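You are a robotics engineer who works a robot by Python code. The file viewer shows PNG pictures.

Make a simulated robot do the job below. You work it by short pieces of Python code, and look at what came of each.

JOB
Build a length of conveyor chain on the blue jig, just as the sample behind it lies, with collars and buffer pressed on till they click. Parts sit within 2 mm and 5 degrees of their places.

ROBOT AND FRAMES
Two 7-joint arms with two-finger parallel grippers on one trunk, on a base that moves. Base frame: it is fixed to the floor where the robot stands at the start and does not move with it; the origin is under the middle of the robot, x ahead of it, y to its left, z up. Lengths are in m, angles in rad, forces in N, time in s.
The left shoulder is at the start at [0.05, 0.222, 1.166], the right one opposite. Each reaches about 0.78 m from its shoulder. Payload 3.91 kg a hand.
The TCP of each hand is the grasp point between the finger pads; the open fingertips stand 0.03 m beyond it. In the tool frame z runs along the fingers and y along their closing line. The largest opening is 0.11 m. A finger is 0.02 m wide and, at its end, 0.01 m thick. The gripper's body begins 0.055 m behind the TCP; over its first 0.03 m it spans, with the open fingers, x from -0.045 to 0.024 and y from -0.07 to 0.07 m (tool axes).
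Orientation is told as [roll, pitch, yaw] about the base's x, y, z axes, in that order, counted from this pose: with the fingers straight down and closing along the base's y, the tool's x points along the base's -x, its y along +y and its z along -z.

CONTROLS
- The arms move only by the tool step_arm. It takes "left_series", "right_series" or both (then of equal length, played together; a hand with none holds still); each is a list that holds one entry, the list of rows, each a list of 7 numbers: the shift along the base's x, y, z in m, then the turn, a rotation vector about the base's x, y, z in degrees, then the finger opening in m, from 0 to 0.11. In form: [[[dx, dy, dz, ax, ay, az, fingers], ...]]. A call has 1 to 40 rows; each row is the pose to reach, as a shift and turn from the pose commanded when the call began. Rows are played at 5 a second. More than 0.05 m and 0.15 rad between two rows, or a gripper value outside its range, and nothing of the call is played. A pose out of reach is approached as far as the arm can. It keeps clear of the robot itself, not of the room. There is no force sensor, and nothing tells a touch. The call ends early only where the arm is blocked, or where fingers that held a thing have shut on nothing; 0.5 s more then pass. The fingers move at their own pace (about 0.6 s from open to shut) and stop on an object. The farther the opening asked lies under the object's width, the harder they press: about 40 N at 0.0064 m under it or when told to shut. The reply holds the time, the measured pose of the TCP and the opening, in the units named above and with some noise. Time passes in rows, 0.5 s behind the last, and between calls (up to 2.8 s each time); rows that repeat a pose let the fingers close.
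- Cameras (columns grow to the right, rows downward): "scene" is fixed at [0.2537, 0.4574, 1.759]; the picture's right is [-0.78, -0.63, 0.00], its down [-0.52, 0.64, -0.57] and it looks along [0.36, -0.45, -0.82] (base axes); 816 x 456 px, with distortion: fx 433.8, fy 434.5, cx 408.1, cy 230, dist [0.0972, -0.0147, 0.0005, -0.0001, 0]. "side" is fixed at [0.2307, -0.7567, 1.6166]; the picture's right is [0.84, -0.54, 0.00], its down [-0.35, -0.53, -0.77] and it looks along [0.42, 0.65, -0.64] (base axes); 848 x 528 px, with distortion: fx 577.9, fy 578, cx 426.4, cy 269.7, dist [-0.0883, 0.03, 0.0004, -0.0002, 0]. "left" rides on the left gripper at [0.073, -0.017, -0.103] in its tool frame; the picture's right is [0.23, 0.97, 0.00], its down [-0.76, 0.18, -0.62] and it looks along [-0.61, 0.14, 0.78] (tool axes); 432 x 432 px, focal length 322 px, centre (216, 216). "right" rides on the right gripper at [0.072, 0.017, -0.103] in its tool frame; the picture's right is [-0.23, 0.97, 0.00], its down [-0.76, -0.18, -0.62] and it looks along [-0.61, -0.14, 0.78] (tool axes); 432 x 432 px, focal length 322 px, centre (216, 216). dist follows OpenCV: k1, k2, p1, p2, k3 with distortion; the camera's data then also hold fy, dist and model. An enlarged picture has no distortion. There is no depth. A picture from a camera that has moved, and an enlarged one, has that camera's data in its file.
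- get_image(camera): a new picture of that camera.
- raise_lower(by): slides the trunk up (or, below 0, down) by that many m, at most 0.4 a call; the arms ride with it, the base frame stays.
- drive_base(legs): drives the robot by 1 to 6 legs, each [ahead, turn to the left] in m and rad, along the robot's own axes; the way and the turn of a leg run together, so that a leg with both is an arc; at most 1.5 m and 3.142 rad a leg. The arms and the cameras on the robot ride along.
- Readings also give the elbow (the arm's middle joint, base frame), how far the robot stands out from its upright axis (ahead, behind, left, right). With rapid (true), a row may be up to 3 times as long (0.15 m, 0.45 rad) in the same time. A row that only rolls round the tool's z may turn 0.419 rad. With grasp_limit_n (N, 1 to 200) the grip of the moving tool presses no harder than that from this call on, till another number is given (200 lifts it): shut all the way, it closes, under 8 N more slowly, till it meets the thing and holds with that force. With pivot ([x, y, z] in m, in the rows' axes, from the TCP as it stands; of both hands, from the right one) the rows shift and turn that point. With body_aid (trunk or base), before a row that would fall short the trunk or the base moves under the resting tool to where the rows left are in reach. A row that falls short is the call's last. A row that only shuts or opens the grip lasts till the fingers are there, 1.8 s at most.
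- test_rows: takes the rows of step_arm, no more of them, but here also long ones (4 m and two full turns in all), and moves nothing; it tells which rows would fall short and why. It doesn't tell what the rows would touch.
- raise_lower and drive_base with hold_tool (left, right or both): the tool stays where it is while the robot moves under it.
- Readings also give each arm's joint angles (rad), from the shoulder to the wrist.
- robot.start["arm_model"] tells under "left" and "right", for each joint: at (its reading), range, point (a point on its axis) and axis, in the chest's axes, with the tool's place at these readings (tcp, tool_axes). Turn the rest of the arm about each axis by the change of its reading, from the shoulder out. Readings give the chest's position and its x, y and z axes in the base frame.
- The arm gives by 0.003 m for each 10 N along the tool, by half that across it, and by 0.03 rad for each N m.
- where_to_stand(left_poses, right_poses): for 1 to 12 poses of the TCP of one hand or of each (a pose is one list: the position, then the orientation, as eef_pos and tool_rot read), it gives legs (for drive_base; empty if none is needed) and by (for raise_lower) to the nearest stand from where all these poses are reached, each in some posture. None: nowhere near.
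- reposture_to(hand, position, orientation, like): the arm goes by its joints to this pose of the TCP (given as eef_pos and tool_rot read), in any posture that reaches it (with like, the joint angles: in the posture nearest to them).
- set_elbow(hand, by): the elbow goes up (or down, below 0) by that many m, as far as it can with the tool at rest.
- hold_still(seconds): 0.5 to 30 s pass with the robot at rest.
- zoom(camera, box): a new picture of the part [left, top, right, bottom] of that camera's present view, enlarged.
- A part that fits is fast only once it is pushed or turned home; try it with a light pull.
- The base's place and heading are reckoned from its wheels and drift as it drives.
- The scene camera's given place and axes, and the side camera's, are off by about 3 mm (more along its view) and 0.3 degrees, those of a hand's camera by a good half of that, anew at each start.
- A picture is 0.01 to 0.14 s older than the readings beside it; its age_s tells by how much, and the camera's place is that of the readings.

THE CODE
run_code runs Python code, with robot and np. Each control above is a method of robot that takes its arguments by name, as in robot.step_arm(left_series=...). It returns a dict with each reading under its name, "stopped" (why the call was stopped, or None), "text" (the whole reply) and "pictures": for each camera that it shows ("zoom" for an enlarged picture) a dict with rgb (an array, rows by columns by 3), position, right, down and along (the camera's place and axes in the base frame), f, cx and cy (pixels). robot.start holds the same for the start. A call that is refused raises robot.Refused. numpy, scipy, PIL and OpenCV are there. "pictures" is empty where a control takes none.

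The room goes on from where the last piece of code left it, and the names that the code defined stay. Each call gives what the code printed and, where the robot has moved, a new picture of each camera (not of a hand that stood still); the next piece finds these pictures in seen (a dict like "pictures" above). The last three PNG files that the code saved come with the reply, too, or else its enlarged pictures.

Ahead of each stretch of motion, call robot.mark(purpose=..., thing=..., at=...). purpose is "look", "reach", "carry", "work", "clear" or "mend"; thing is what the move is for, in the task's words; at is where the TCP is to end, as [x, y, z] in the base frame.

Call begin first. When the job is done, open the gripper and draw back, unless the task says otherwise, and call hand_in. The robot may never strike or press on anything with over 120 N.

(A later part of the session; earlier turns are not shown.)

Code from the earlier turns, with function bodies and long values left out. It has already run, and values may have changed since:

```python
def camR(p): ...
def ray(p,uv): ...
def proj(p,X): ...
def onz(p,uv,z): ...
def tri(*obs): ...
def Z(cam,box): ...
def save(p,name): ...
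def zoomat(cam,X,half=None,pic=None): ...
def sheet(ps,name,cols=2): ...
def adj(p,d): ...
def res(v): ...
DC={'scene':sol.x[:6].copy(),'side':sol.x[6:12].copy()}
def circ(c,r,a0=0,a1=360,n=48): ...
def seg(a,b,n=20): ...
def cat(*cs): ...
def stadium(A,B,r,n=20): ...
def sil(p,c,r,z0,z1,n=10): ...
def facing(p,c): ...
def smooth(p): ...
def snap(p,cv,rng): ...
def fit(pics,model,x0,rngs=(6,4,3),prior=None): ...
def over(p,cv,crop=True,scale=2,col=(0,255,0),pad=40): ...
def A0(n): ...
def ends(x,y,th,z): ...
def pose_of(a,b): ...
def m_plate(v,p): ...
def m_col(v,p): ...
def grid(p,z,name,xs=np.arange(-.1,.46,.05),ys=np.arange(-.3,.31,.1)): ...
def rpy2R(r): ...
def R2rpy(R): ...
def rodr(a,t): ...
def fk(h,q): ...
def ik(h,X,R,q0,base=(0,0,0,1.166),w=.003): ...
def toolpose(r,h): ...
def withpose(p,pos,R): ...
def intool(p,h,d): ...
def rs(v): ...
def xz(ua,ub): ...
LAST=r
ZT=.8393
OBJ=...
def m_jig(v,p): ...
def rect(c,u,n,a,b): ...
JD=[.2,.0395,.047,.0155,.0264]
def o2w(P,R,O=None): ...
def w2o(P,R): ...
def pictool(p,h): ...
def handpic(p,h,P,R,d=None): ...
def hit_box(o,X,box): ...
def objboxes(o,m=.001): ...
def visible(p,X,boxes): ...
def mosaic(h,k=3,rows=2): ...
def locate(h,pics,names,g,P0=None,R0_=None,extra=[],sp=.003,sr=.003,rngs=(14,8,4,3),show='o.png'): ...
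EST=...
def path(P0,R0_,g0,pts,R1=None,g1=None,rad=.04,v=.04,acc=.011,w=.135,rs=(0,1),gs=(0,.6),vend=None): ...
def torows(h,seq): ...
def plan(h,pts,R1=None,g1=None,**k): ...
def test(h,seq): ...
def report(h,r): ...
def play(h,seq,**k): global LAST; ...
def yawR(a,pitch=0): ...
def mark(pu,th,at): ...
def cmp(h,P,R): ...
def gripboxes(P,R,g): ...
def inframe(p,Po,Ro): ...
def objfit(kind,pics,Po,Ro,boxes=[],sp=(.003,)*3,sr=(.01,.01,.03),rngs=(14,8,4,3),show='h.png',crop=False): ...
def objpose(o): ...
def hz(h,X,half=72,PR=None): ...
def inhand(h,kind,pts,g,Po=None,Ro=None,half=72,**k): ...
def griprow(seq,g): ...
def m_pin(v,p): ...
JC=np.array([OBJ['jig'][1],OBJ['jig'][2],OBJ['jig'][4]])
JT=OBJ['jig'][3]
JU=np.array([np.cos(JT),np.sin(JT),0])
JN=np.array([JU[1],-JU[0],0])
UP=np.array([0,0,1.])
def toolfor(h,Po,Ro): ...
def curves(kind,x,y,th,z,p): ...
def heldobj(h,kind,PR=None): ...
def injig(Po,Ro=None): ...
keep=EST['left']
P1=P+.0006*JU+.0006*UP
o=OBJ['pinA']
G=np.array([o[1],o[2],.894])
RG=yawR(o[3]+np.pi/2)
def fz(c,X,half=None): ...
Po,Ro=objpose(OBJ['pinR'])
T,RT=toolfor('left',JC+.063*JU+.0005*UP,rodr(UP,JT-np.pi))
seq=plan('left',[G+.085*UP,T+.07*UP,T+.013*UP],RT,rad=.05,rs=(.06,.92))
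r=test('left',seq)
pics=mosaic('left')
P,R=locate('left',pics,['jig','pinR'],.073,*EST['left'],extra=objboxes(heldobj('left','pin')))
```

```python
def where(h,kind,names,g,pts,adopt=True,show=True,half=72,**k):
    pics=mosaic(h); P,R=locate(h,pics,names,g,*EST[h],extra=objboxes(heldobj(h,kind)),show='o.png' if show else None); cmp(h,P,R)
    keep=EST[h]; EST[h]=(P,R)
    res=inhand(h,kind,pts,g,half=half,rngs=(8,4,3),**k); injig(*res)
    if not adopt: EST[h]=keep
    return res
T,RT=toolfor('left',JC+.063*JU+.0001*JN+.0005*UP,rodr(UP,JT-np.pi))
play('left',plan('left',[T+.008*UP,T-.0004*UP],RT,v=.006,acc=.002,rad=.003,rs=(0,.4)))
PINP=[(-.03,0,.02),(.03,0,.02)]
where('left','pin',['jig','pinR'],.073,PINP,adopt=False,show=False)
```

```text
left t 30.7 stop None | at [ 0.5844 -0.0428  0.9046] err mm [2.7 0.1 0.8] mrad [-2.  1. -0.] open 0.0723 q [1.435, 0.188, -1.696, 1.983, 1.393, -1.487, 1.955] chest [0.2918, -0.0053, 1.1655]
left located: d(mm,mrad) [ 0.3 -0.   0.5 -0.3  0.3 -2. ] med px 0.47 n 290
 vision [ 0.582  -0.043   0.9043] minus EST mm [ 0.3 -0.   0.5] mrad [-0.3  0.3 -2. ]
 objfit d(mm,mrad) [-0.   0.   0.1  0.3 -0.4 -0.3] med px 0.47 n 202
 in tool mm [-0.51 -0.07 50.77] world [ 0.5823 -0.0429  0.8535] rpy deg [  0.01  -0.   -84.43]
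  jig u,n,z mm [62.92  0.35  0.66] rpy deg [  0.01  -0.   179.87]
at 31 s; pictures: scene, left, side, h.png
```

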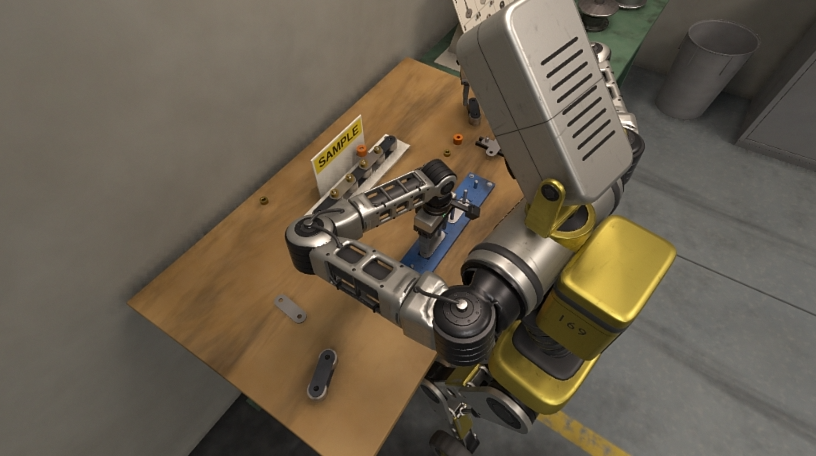

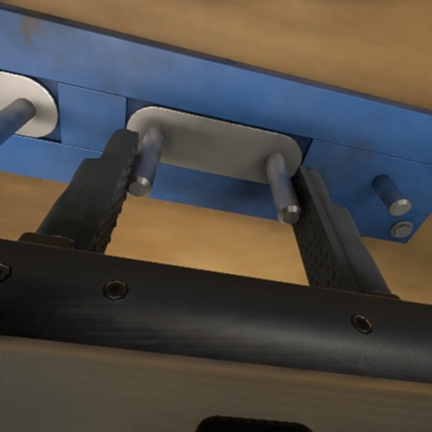

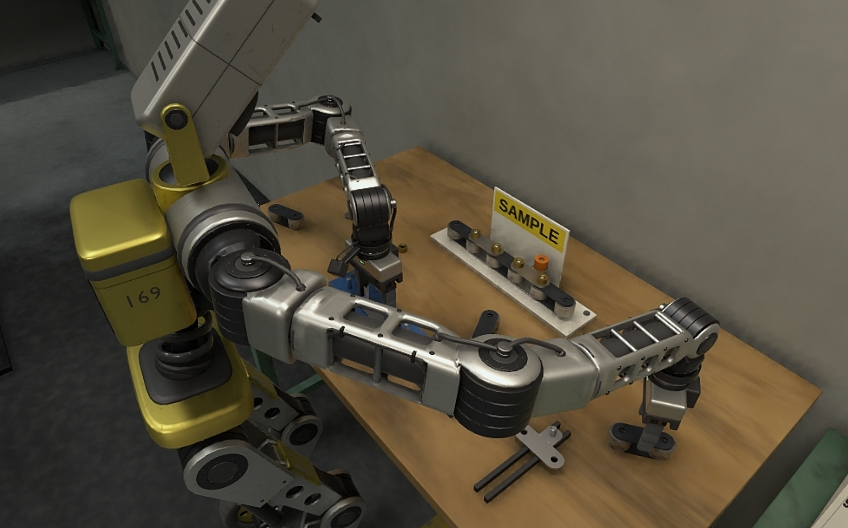

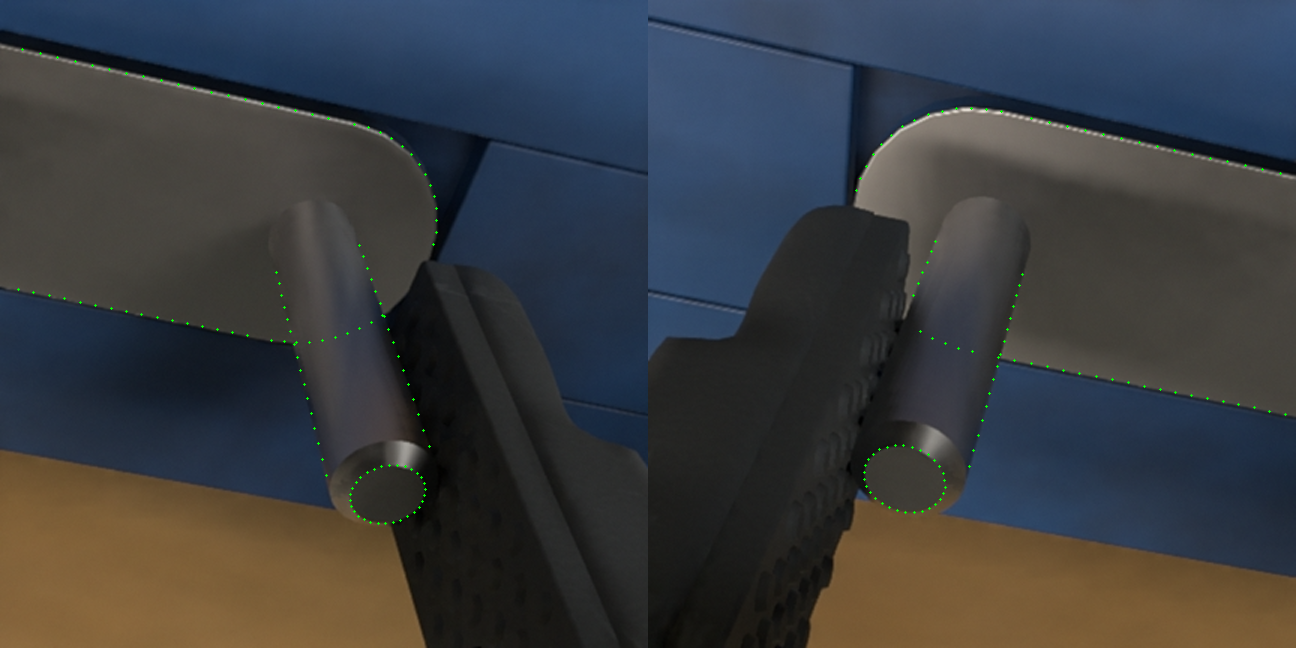

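```python
def ok(h,seq):
    r=test(h,seq); assert 'every row is in reach' in r['text']; return seq
def release(h,g,thing):
    P,R=EST[h]; mark('clear',thing,P+.05*UP); play(h,[(P,R,g)]); return P
P1=release('left',.09,'pin link')
o=OBJ['innerL']; G=np.array([o[1],o[2],ZT+.04]); RG=yawR(o[3]-np.pi)
seq=ok('left',plan('left',[P1+.08*UP,G+.09*UP,G+.036*UP],RG,.055,rad=.04,rs=(.1,.92),gs=(.2,.7)))
mark('reach','inner link',G); play('left',seq)
OBJ['pinL']=['pin',*(JC+.06292*JU+.00035*JN)[:2],JT-.002,JC[2]+.0006]; OBJ['pinR'][4]=JC[2]+.0006
pics=mosaic('left'); P,R=locate('left',pics,['innerL','plain','c2','jig'],.055,*EST['left']); cmp('left',P,R)
for n in ['pinR','pinL']:
    Po,Ro=objpose(OBJ[n]); injig(*objfit('pin',[fz('scene',Po)],Po,Ro,sp=(.002,.002,.0002),sr=(.001,.001,.03),rngs=(5,3),crop=True))
```

```text
left t 31.3 stop None | at [ 0.5844 -0.0428  0.9045] err mm [2.7 0.1 0.7] mrad [-2.  1. -0.] open 0.0905 q [1.433, 0.188, -1.696, 1.983, 1.391, -1.487, 1.953] chest [0.2918, -0.0053, 1.1655]
17 rows: every row is in reach
left t 35.2 stop None | at [0.5625 0.3542 0.9165] err mm [1.  0.9 1.2] mrad [-1.  3.  5.] open 0.0551 q [1.417, 1.754, -1.682, 2.358, 1.405, -1.367, -0.45] chest [0.2941, -0.0056, 1.1651]
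left located: d(mm,mrad) [ 0.5 -0.2  1.6 -0.6 -0.4  3.7] med px 0.25 n 171
 vision [0.562  0.3531 0.9169] minus EST mm [ 0.5 -0.2  1.6] mrad [-0.6 -0.4  3.7]
 objfit d(mm,mrad) [ 0.   0.1  0.  -0.   0.3  0. ] med px 0.25 n 231
  jig u,n,z mm [-62.89   0.35   0.61] rpy deg [0.02 0.   0.  ]
 objfit d(mm,mrad) [ 0.4 -0.1  0.  -0.   0.3  1.7] med px 0.28 n 232
  jig u,n,z mm [62.78  0.71  0.61] rpy deg [ 0.02  0.   -0.02]
at 35 s; pictures: scene, left, side, o.png, h.png
```

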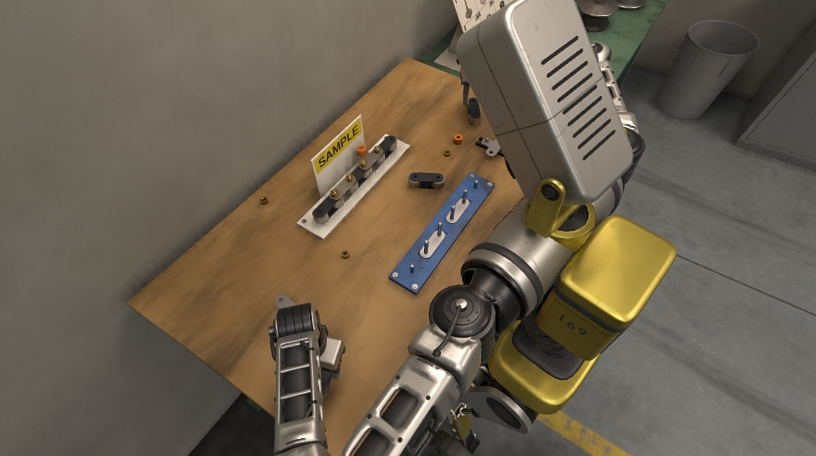

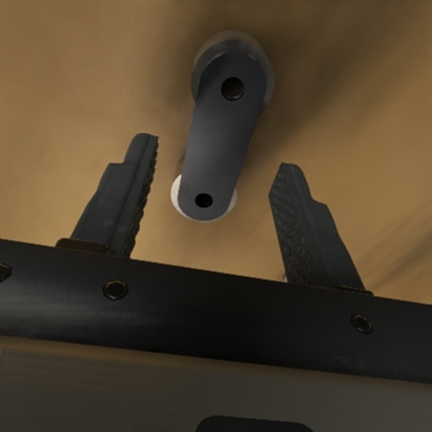

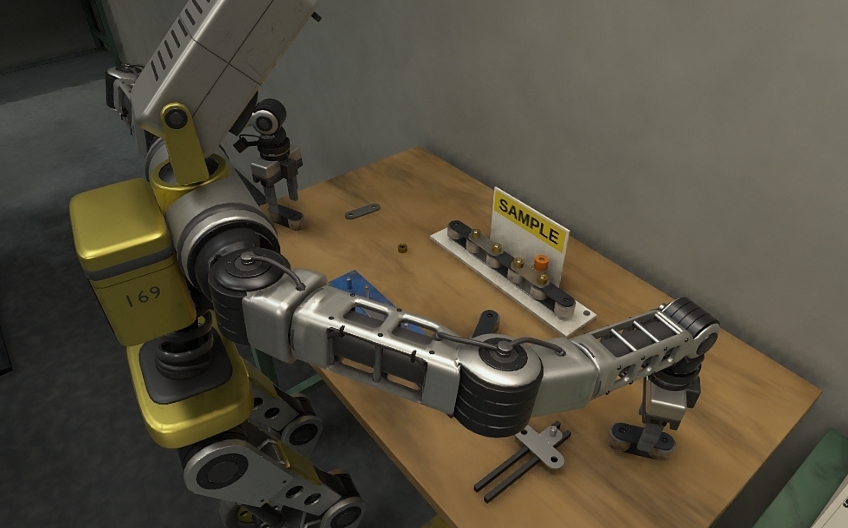

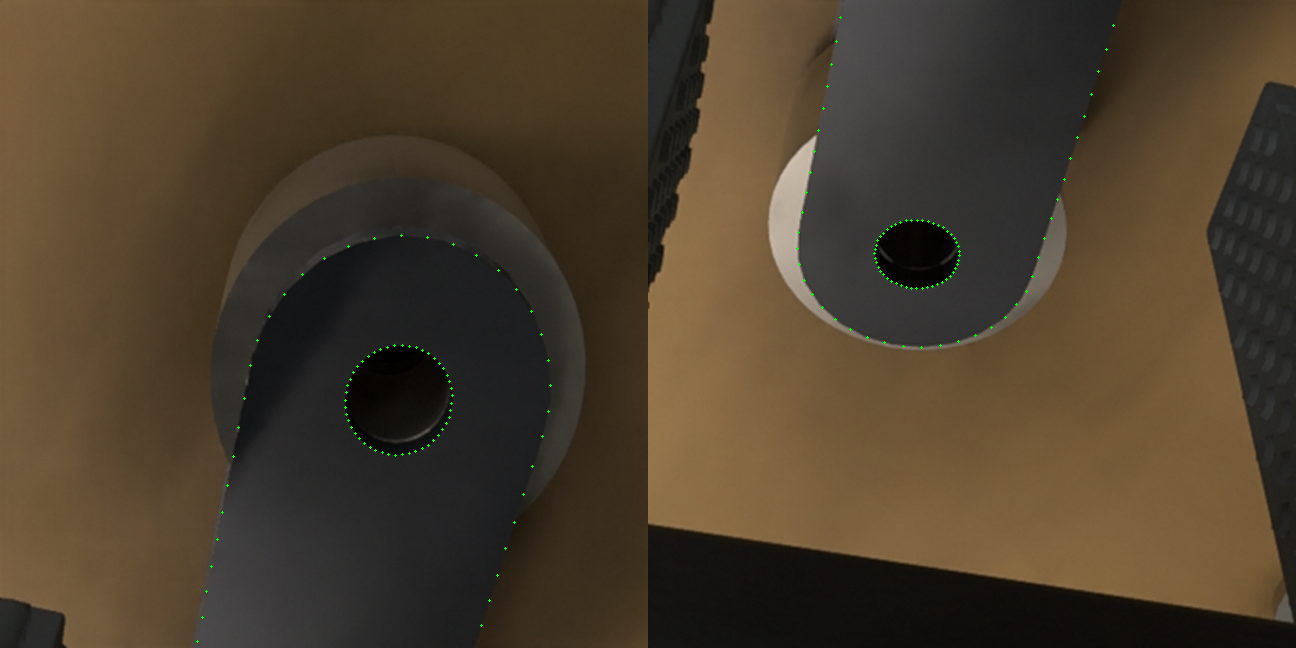

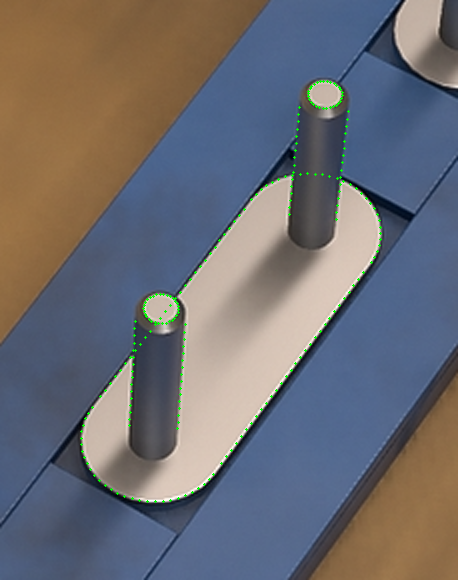

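```python
OBJ['pinL'][1:4]=[*(JC+.06285*JU+.00055*JN)[:2],JT-.001]
EST['left']=(P,R)
r=play('left',ok('left',griprow(plan('left',[G],RG,.048,acc=.008),0.0)),grasp_limit_n=40); assert .026<r['left_opening']<.033
LP=[(-.028,0,0),(.028,0,0)]
inhand('left','inner',LP,.03,*objpose(OBJ.pop('innerL')),show=None)
T,RT=toolfor('left',JC+.1259*JU+.0003*JN+.0326*UP,rodr(UP,JT+.005))
seq=ok('left',plan('left',[G+.095*UP,T+.085*UP,T+.057*UP],RT,rad=[.06,.025],rs=(.1,.9)))
mark('carry','inner link',T); play('left',seq)
where('left','inner',['jig','pinR','pinL'],.03,LP)
```

```text
6 rows: every row is in reach
left t 37.0 stop None | at [0.562  0.3542 0.8773] err mm [ 0.5  0.9 -2. ] mrad [-3.  3. -4.] open 0.0298 q [1.332, 1.709, -1.759, 2.316, 1.3, -1.241, -0.428] chest [0.2941, -0.0056, 1.1651]
 objfit d(mm,mrad) [-0.1  0.2  0.8 -0.4  0.4  3.7] med px 0.26 n 135
 in tool mm [ 0.19 -0.04  7.3 ] world [0.5614 0.3535 0.872 ] rpy deg [  0.03   0.01 116.13]
15 rows: every row is in reach
left t 38.9 stop None | at [0.569  0.2414 0.9739] err mm [ -7.1 221.9  24.1] mrad [  3.   6. 211.] open 0.0298 q [1.513, 1.381, -1.524, 2.51, 1.562, -1.578, -0.089] chest [0.2933, -0.0057, 1.1662]
numpy/_core/fromnumeric.py:3860: RuntimeWarning: Mean of empty slice.
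  return _methods._mean(a, axis=axis, dtype=dtype,
numpy/_core/_methods.py:144: RuntimeWarning: invalid value encountered in scalar divide
  ret = ret.dtype.type(ret / rcount)
left located: d(mm,mrad) [0. 0. 0. 0. 0. 0.] med px nan n 0
 vision [0.5761 0.0195 0.9498] minus EST mm [0. 0. 0.] mrad [0. 0. 0.]
 objfit d(mm,mrad) [-0.   0.   0.1 -0.2 -0.   0.2] med px 0.25 n 123
 in tool mm [ 0.23 -0.04  7.25] world [0.576  0.0198 0.9425] rpy deg [ 0.    0.01 96.  ]
  jig u,n,z mm [125.94   0.3   89.65] rpy deg [0.   0.01 0.3 ]
at 39 s; pictures: scene, left, side, o.png, h.png
```

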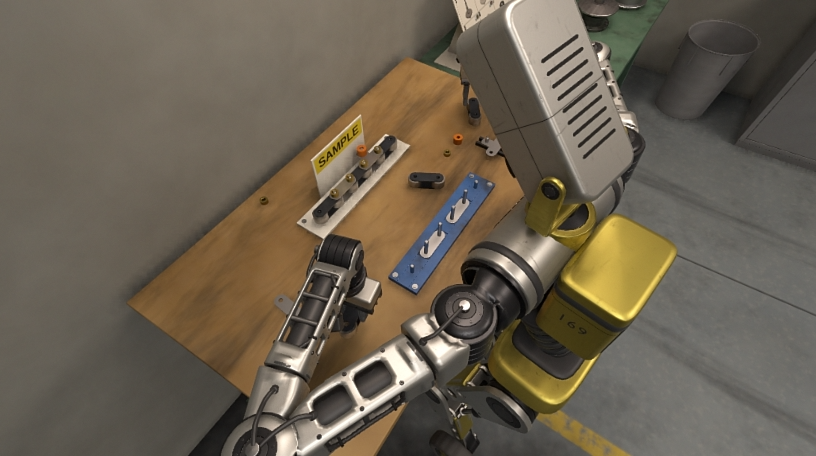

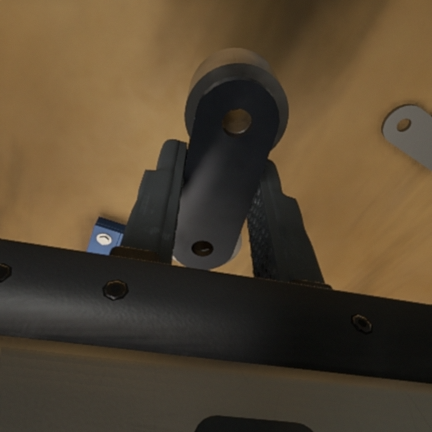

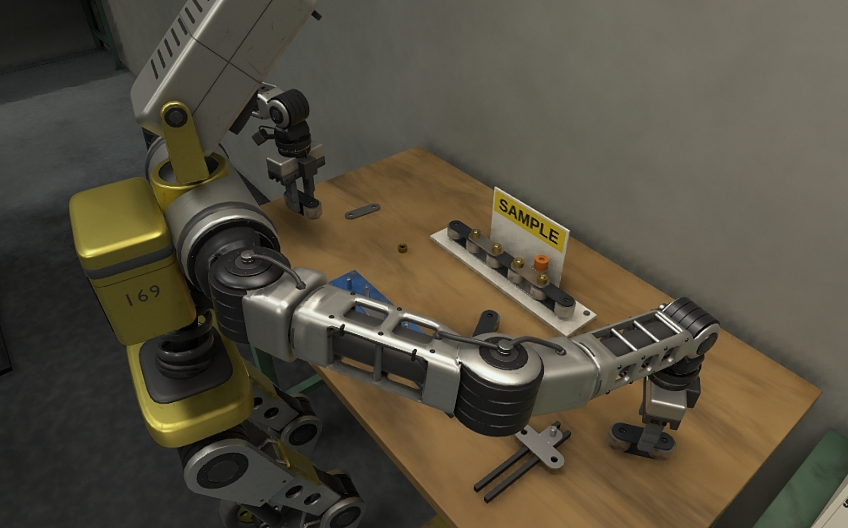

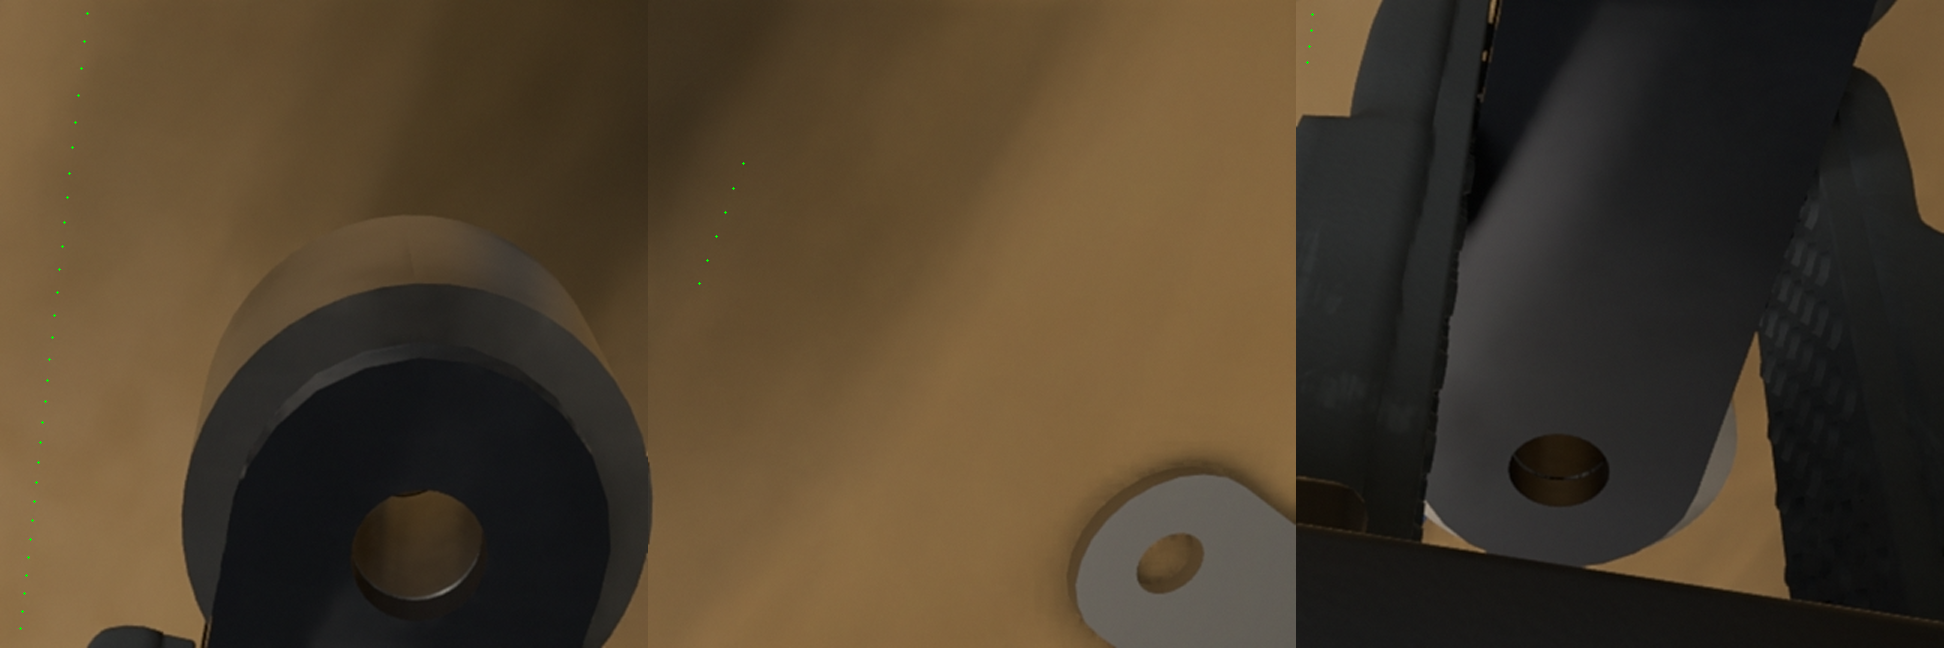

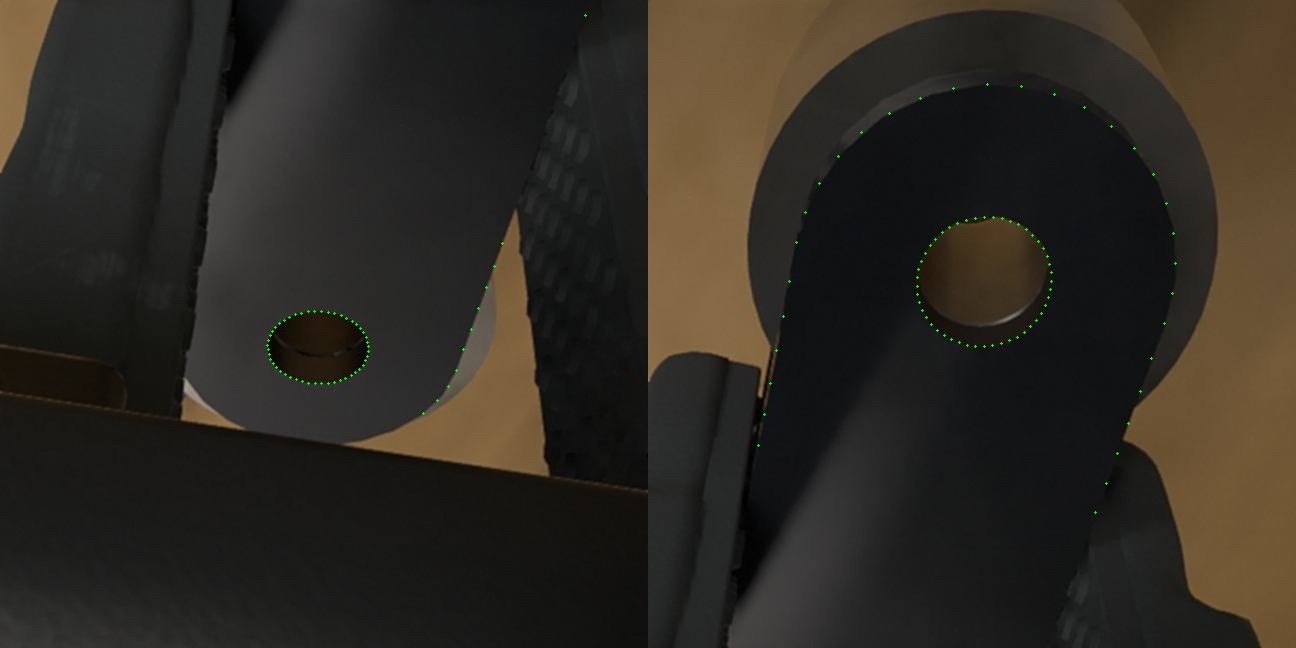

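```python
print(LAST['text']); print(LAST.keys())
for s_ in seq[4:9]: print(s_[0],R2rpy(s_[1]))
print(o2w(*toolpose(LAST,'left'))[0],R2rpy(o2w(*toolpose(LAST,'left'))[1]))
```

```text
time_s: 38.9
left_eef_pos: [0.569, 0.242, 0.9747]
left_tool_rot: [-0.005, 0.004, -1.256]
left_opening: 0.0298
left_joint angles: [1.513, 1.381, -1.524, 2.51, 1.562, -1.578, -0.089]
left_elbow: [0.4382, 0.4999, 1.1619]
left hand out of reach, approached as far as the arm can: row 7 (row 7: joint 4 at its end (1 is at the shoulder); short by 0.01 m and 0.017 rad)
right_eef_pos: [0.7836, -0.512, 0.9158]
right_tool_rot: [0.001, -0.006, -0.872]
right_opening: 0.054
right_joint angles: [1.491, 1.005, -1.669, 0.995, -1.518, 1.403, -2.323]
right_elbow: [0.5002, -0.4771, 1.1507]
left joints allow a turn about the tool's z of: [2.793, -2.967]
trunk travel left (down, up): [-0.408, 0.075]
robot x, y, heading: [0.29, -0.0057, -0.036]
stands out: [0.568, 0.293, 0.57, 0.542]
chest position: [0.2933, -0.0057, 1.1662]
chest axes: [[0.9992, -0.0395, 0.0001], [0.0395, 0.9992, -0.0004], [-0.0001, 0.0004, 1.0]]
dict_keys(['stopped', 'text', 'time_s', 'left_eef_pos', 'left_tool_rot', 'left_opening', 'left_joint angles', 'left_elbow', 'left hand out of reach, approached as far as the arm can', 'right_eef_pos', 'right_tool_rot', 'right_opening', 'right_joint angles', 'right_elbow', "left joints allow a turn about the tool's z of", 'trunk travel left (down, up)', 'robot x, y, heading', 'stands out', 'chest position', 'chest axes', 'pictures'])
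[0.5635 0.3072 0.9738] [ 0.0001  0.     -1.1801]
[0.5652 0.2697 0.9752] [ 0.0002  0.     -1.2258]
[0.5668 0.2322 0.9756] [ 0.0002  0.0001 -1.2714]
[0.5684 0.1947 0.976 ] [ 0.0003  0.0001 -1.317 ]
[0.5701 0.1572 0.9763] [ 0.0004  0.0001 -1.3627]
[0.569  0.2414 0.9739] [-0.005  0.004 -1.259]
at 39 s; pictures: none, as the robot has not moved
```

```python
def ok(h,seq):
    cp=np.array(LAST['chest position']); ax=np.array(LAST['chest axes']); sh=cp+ax.T@np.array([.05,.2222 if h=='left' else -.2222,0])
    d=[np.linalg.norm(P-.19*R[:,2]-sh) for P,R,g in seq]; print(' wrist dist %.3f..%.3f'%(min(d),max(d)),end=' ')
    r=test(h,seq); assert 'every row is in reach' in r['text'] and min(d[2:] or d)>.228; return seq
_play=play
def play(h,seq,**k):
    r=_play(h,seq,**k)
    if r['stopped'] or 'out of reach' in r['text'] or 'block' in r['text']:
        print(r['text']); raise RuntimeError('call ended early')
    return r
EST['left']=(np.array([.568,.2414,.9742]),rpy2R([-.002,.002,-1.259]))
seq=ok('left',plan('left',[np.array([.61,.16,.976]),T+.085*UP,T+.057*UP],RT,rad=[.08,.025],rs=(0,.9)))
mark('carry','inner link',T); r=play('left',seq)
EST['left']=o2w(*toolpose(r,'left'))
where('left','inner',['jig','pinR','pinL'],.03,LP)
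```

```text
wrist dist 0.220..0.298 10 rows: every row is in reach
left t 41.1 stop None | at [0.5757 0.0201 0.9492] err mm [-0.4  0.6 -0.6] mrad [-3.  0. -0.] open 0.0298 q [1.501, 0.414, -1.6, 2.213, 1.484, -1.562, 0.375] chest [0.2933, -0.005, 1.165]
left located: d(mm,mrad) [ 0.5  0.   0.5  0.1 -0.1  0.5] med px 0.22 n 39
 vision [0.5762 0.0202 0.9497] minus EST mm [0.5 0.  0.5] mrad [ 0.1 -0.1  0.5]
 objfit d(mm,mrad) [-0.   0.   0.1  1.7  0.3  0.4] med px 0.26 n 117
 in tool mm [ 0.26 -0.08  7.15] world [0.5761 0.0204 0.9425] rpy deg [ 0.03  0.09 96.05]
  jig u,n,z mm [126.56   0.39  89.64] rpy deg [0.03 0.09 0.35]
at 41 s; pictures: scene, left, side, o.png, h.png
```

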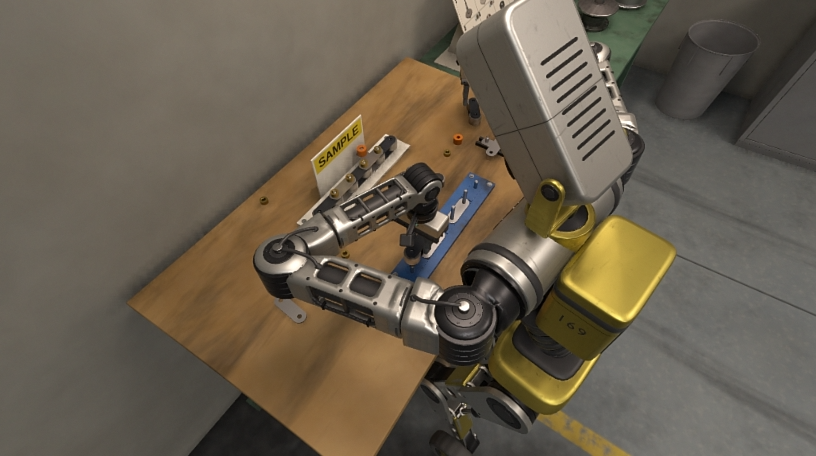

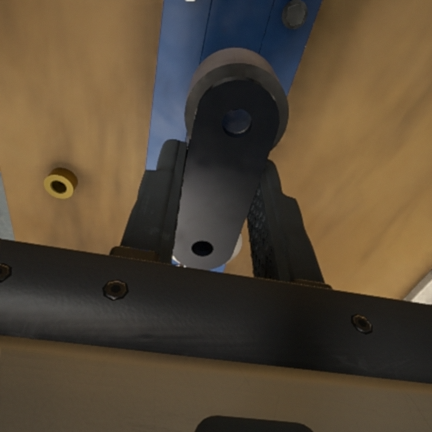

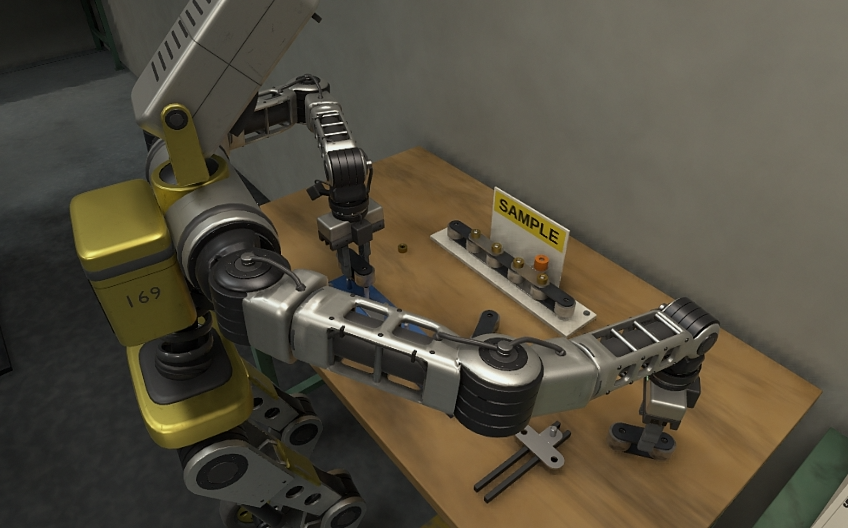

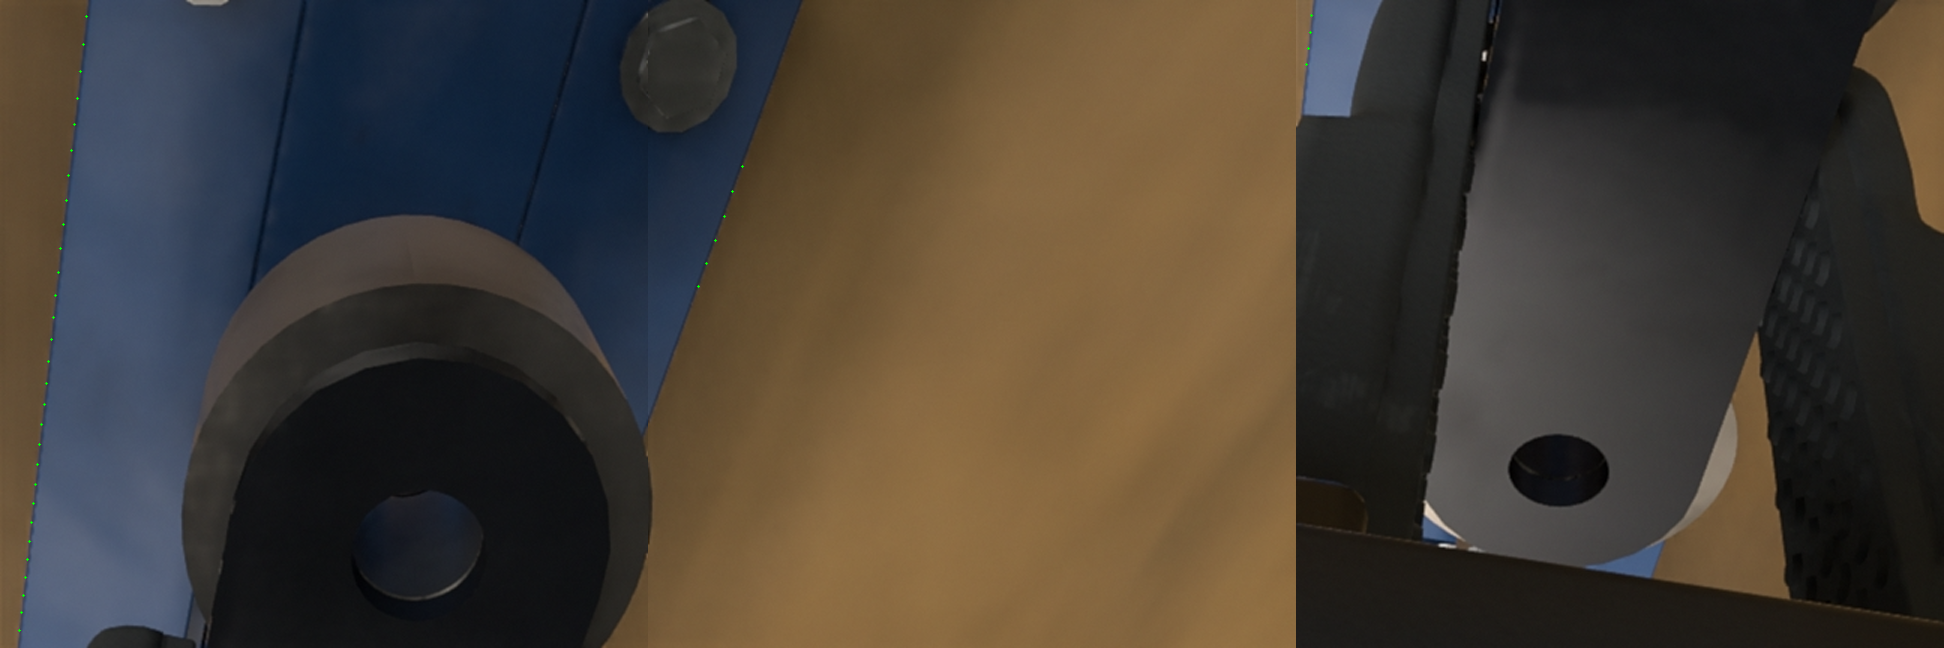

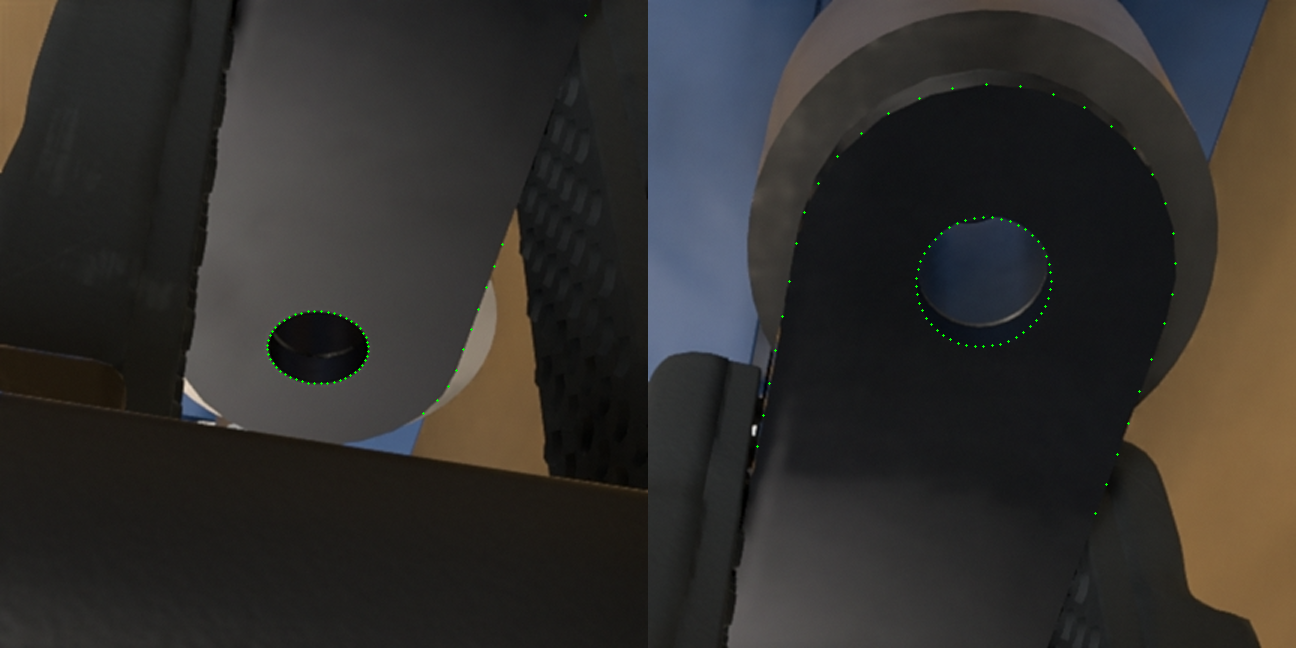

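```python
WASH=[]
for k,a_,b_ in [('pegL',(307,255),(462,205)),('pegL',(425,325),(322,272)),('pegR',(384,178),(572,293)),('pegR',(491,228),(420,395))]:
    ps=A0(k); X=tri((ps[0],a_),(ps[1],b_))[0]
    x,q=fit(ps,lambda v,p:circ(v[:3],v[3]),[*X,.007],rngs=(4,3)); WASH.append(x); injig(x[:3]); print(x[3],q)
# roller size
def m_roll(v,p,A,B):
    cs=[]
    for c in (A,B):
        f=facing(p,c); cs+=[circ(c-[0,0,v[1]],v[0],f-100,f+100,30),circ(c-[0,0,v[2]],v[0],f-70,f+70,20),sil(p,c,v[0],c[2]-v[2],c[2]-v[1])]
    return cat(*cs)
x,q=fit(A0('innerR'),lambda v,p:m_roll(v,p,*ends(*OBJ['innerR'][1:])),[.0195,.005,.027]); print('roller',x,q); ROL=x
_c2=curves
def curves(kind,x,y,th,z,p):
    c=_c2(kind if kind!='innerx' else 'inner',x,y,th,z,p)
    if kind=='jig':
        return cat(c,*[circ(w[:3],w[3],n=36) for w in WASH],*[seg(JC+s*.18*JU+t*JD[1]*JN,JC+s*.2*JU+t*JD[1]*JN,7) for s in(-1,1) for t in(-1,1)])
    if kind=='innerx': return cat(c,m_roll(ROL,p,*ends(x,y,th,z)))
    return c
Po,Ro=where('left','inner',['jig','pinR','pinL','c3'],.03,LP)
injig(*objfit('innerx',[fz('scene',Po-.02*UP),fz('side',Po-.02*UP)],Po,Ro,gripboxes(*EST['left'],.03),sr=(.003,.003,.01),rngs=(4,3),crop=True))
```

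```text
jig u,n,z mm [187.8   27.97   2.14]
0.006711442423055366 (0.43, 96, 96)
  jig u,n,z mm [187.82 -28.02   2.22]
0.0067113925415134435 (0.4, 96, 96)
  jig u,n,z mm [-188.06   27.8     2.17]
0.006688627461907675 (0.29, 96, 96)
  jig u,n,z mm [-188.05  -28.23    2.25]
0.006680479710140978 (0.26, 96, 96)
roller [0.019  0.0044 0.0276] (0.25, 215, 280)
left located: d(mm,mrad) [ 0.1 -0.1  0.2 -0.8  0.7  0. ] med px 0.24 n 190
 vision [0.5762 0.0201 0.9499] minus EST mm [ 0.1 -0.1  0.2] mrad [-0.8  0.7  0. ]
 objfit d(mm,mrad) [-0.   0.   0.   0.6  0.2  0. ] med px 0.26 n 114
 in tool mm [ 0.27 -0.08  7.12] world [0.5761 0.0204 0.9428] rpy deg [ 0.09  0.1  96.06]
  jig u,n,z mm [126.51   0.46  89.88] rpy deg [0.09 0.1  0.35]
 objfit d(mm,mrad) [ -0.2  -0.3   0.6   0.4   0.1 -10.5] med px 0.24 n 252
  jig u,n,z mm [126.23   0.24  90.5 ] rpy deg [ 0.09  0.07 -0.25]
at 41 s; pictures: o.png, h.png
```

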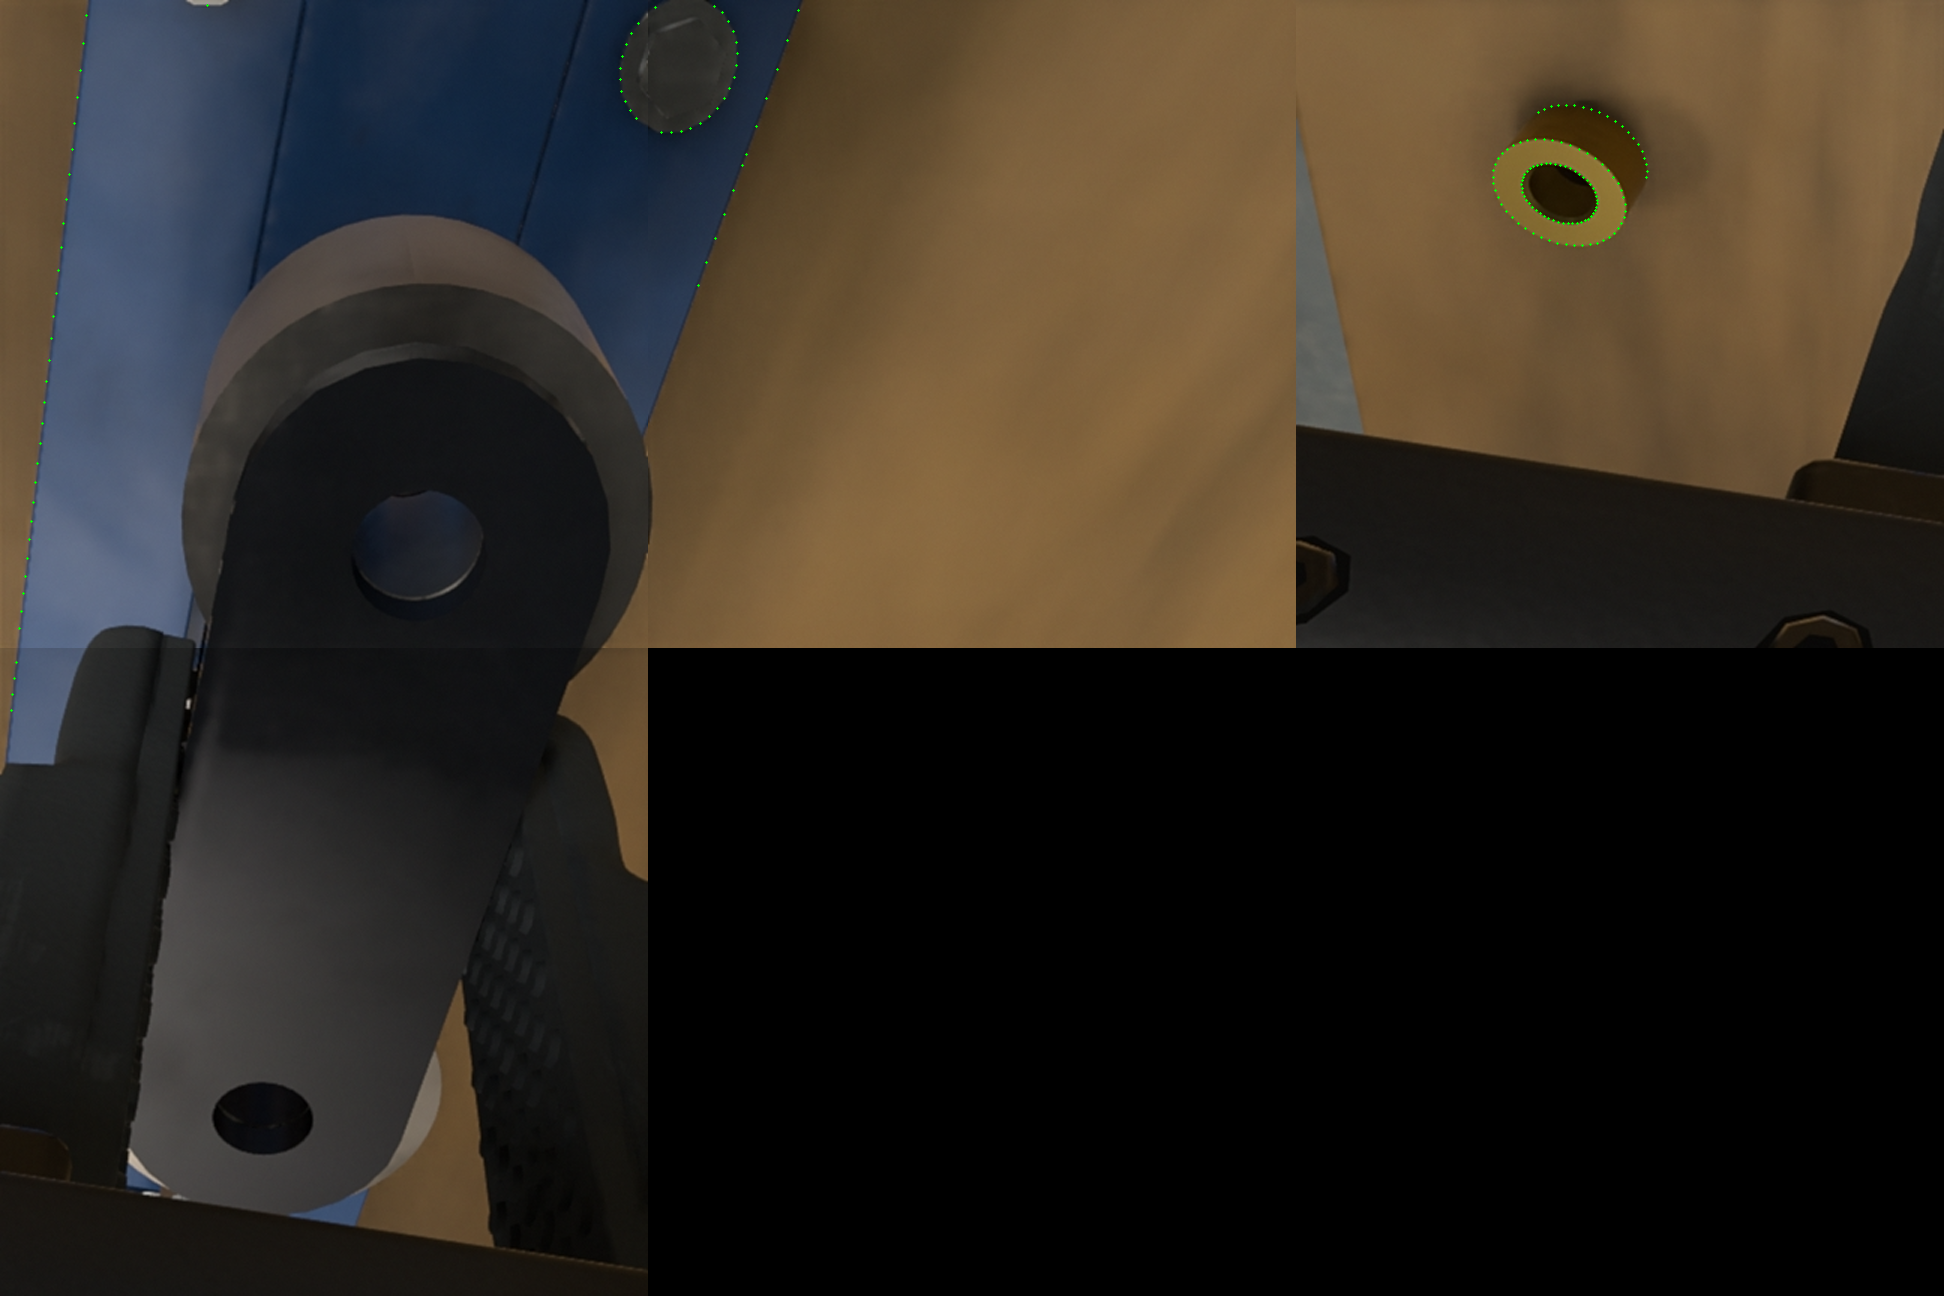

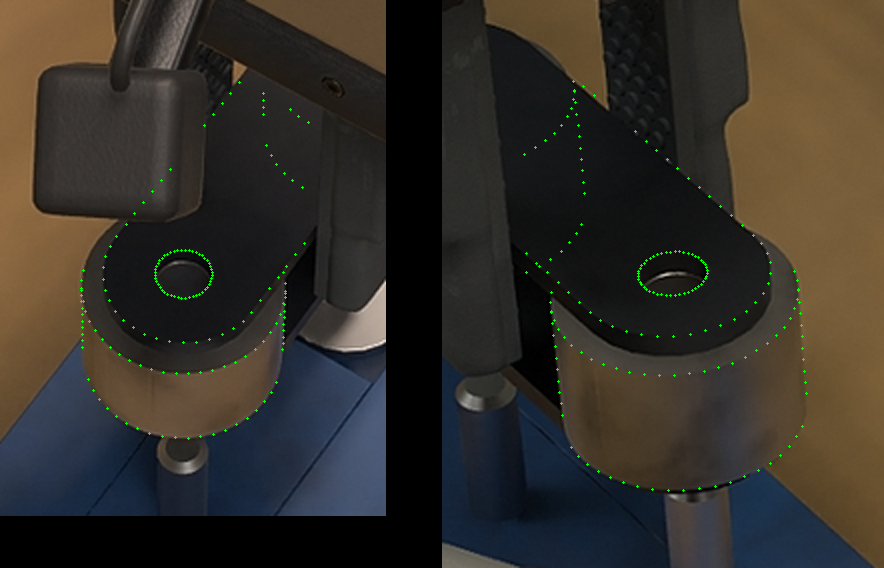

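```python
def zerr(h,r): return o2w(*toolpose(r,h))[0][2]-EST[h][0][2]
T,RT=toolfor('left',JC+.1260*JU+.0003*JN+.0326*UP,rodr(UP,JT+.005))
r=play('left',plan('left',[T+.052*UP,T+.038*UP],RT,v=.007,acc=.003,rad=.002,rs=(0,.3))); assert zerr('left',r)<.003
r=play('left',plan('left',[T-.0005*UP],RT,v=.007,acc=.003))
where('left','inner',['jig','pinR','c3'],.03,LP,adopt=False,show=False)
```

```text
left t 42.5 stop None | at [0.5774 0.0199 0.9294] err mm [ 1.2  0.3 -1.2] mrad [-1.  1.  1.] open 0.0298 q [1.463, 0.414, -1.641, 2.203, 1.424, -1.538, 0.368] chest [0.2933, -0.005, 1.165]
left t 44.4 stop None | at [0.5789 0.0198 0.892 ] err mm [ 2.7  0.2 -0.1] mrad [ 1. -0. -5.] open 0.0298 q [1.403, 0.405, -1.73, 2.169, 1.318, -1.475, 0.356] chest [0.2939, -0.0058, 1.1651]
left located: d(mm,mrad) [ 0.  -0.   0.3  0.5  0.7 -5.7] med px 0.48 n 135
 vision [0.5762 0.0196 0.8924] minus EST mm [ 0.  -0.   0.3] mrad [ 0.5  0.7 -5.7]
 objfit d(mm,mrad) [ 0.  -0.  -0.1  1.4  0.6  0.4] med px 0.37 n 100
 in tool mm [ 0.22 -0.04  7.19] world [0.5761 0.0198 0.8852] rpy deg [ 0.07 -0.12 95.69]
  jig u,n,z mm [125.94   0.38  32.37] rpy deg [ 0.07 -0.12 -0.02]
at 44 s; pictures: scene, left, side, h.png
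```

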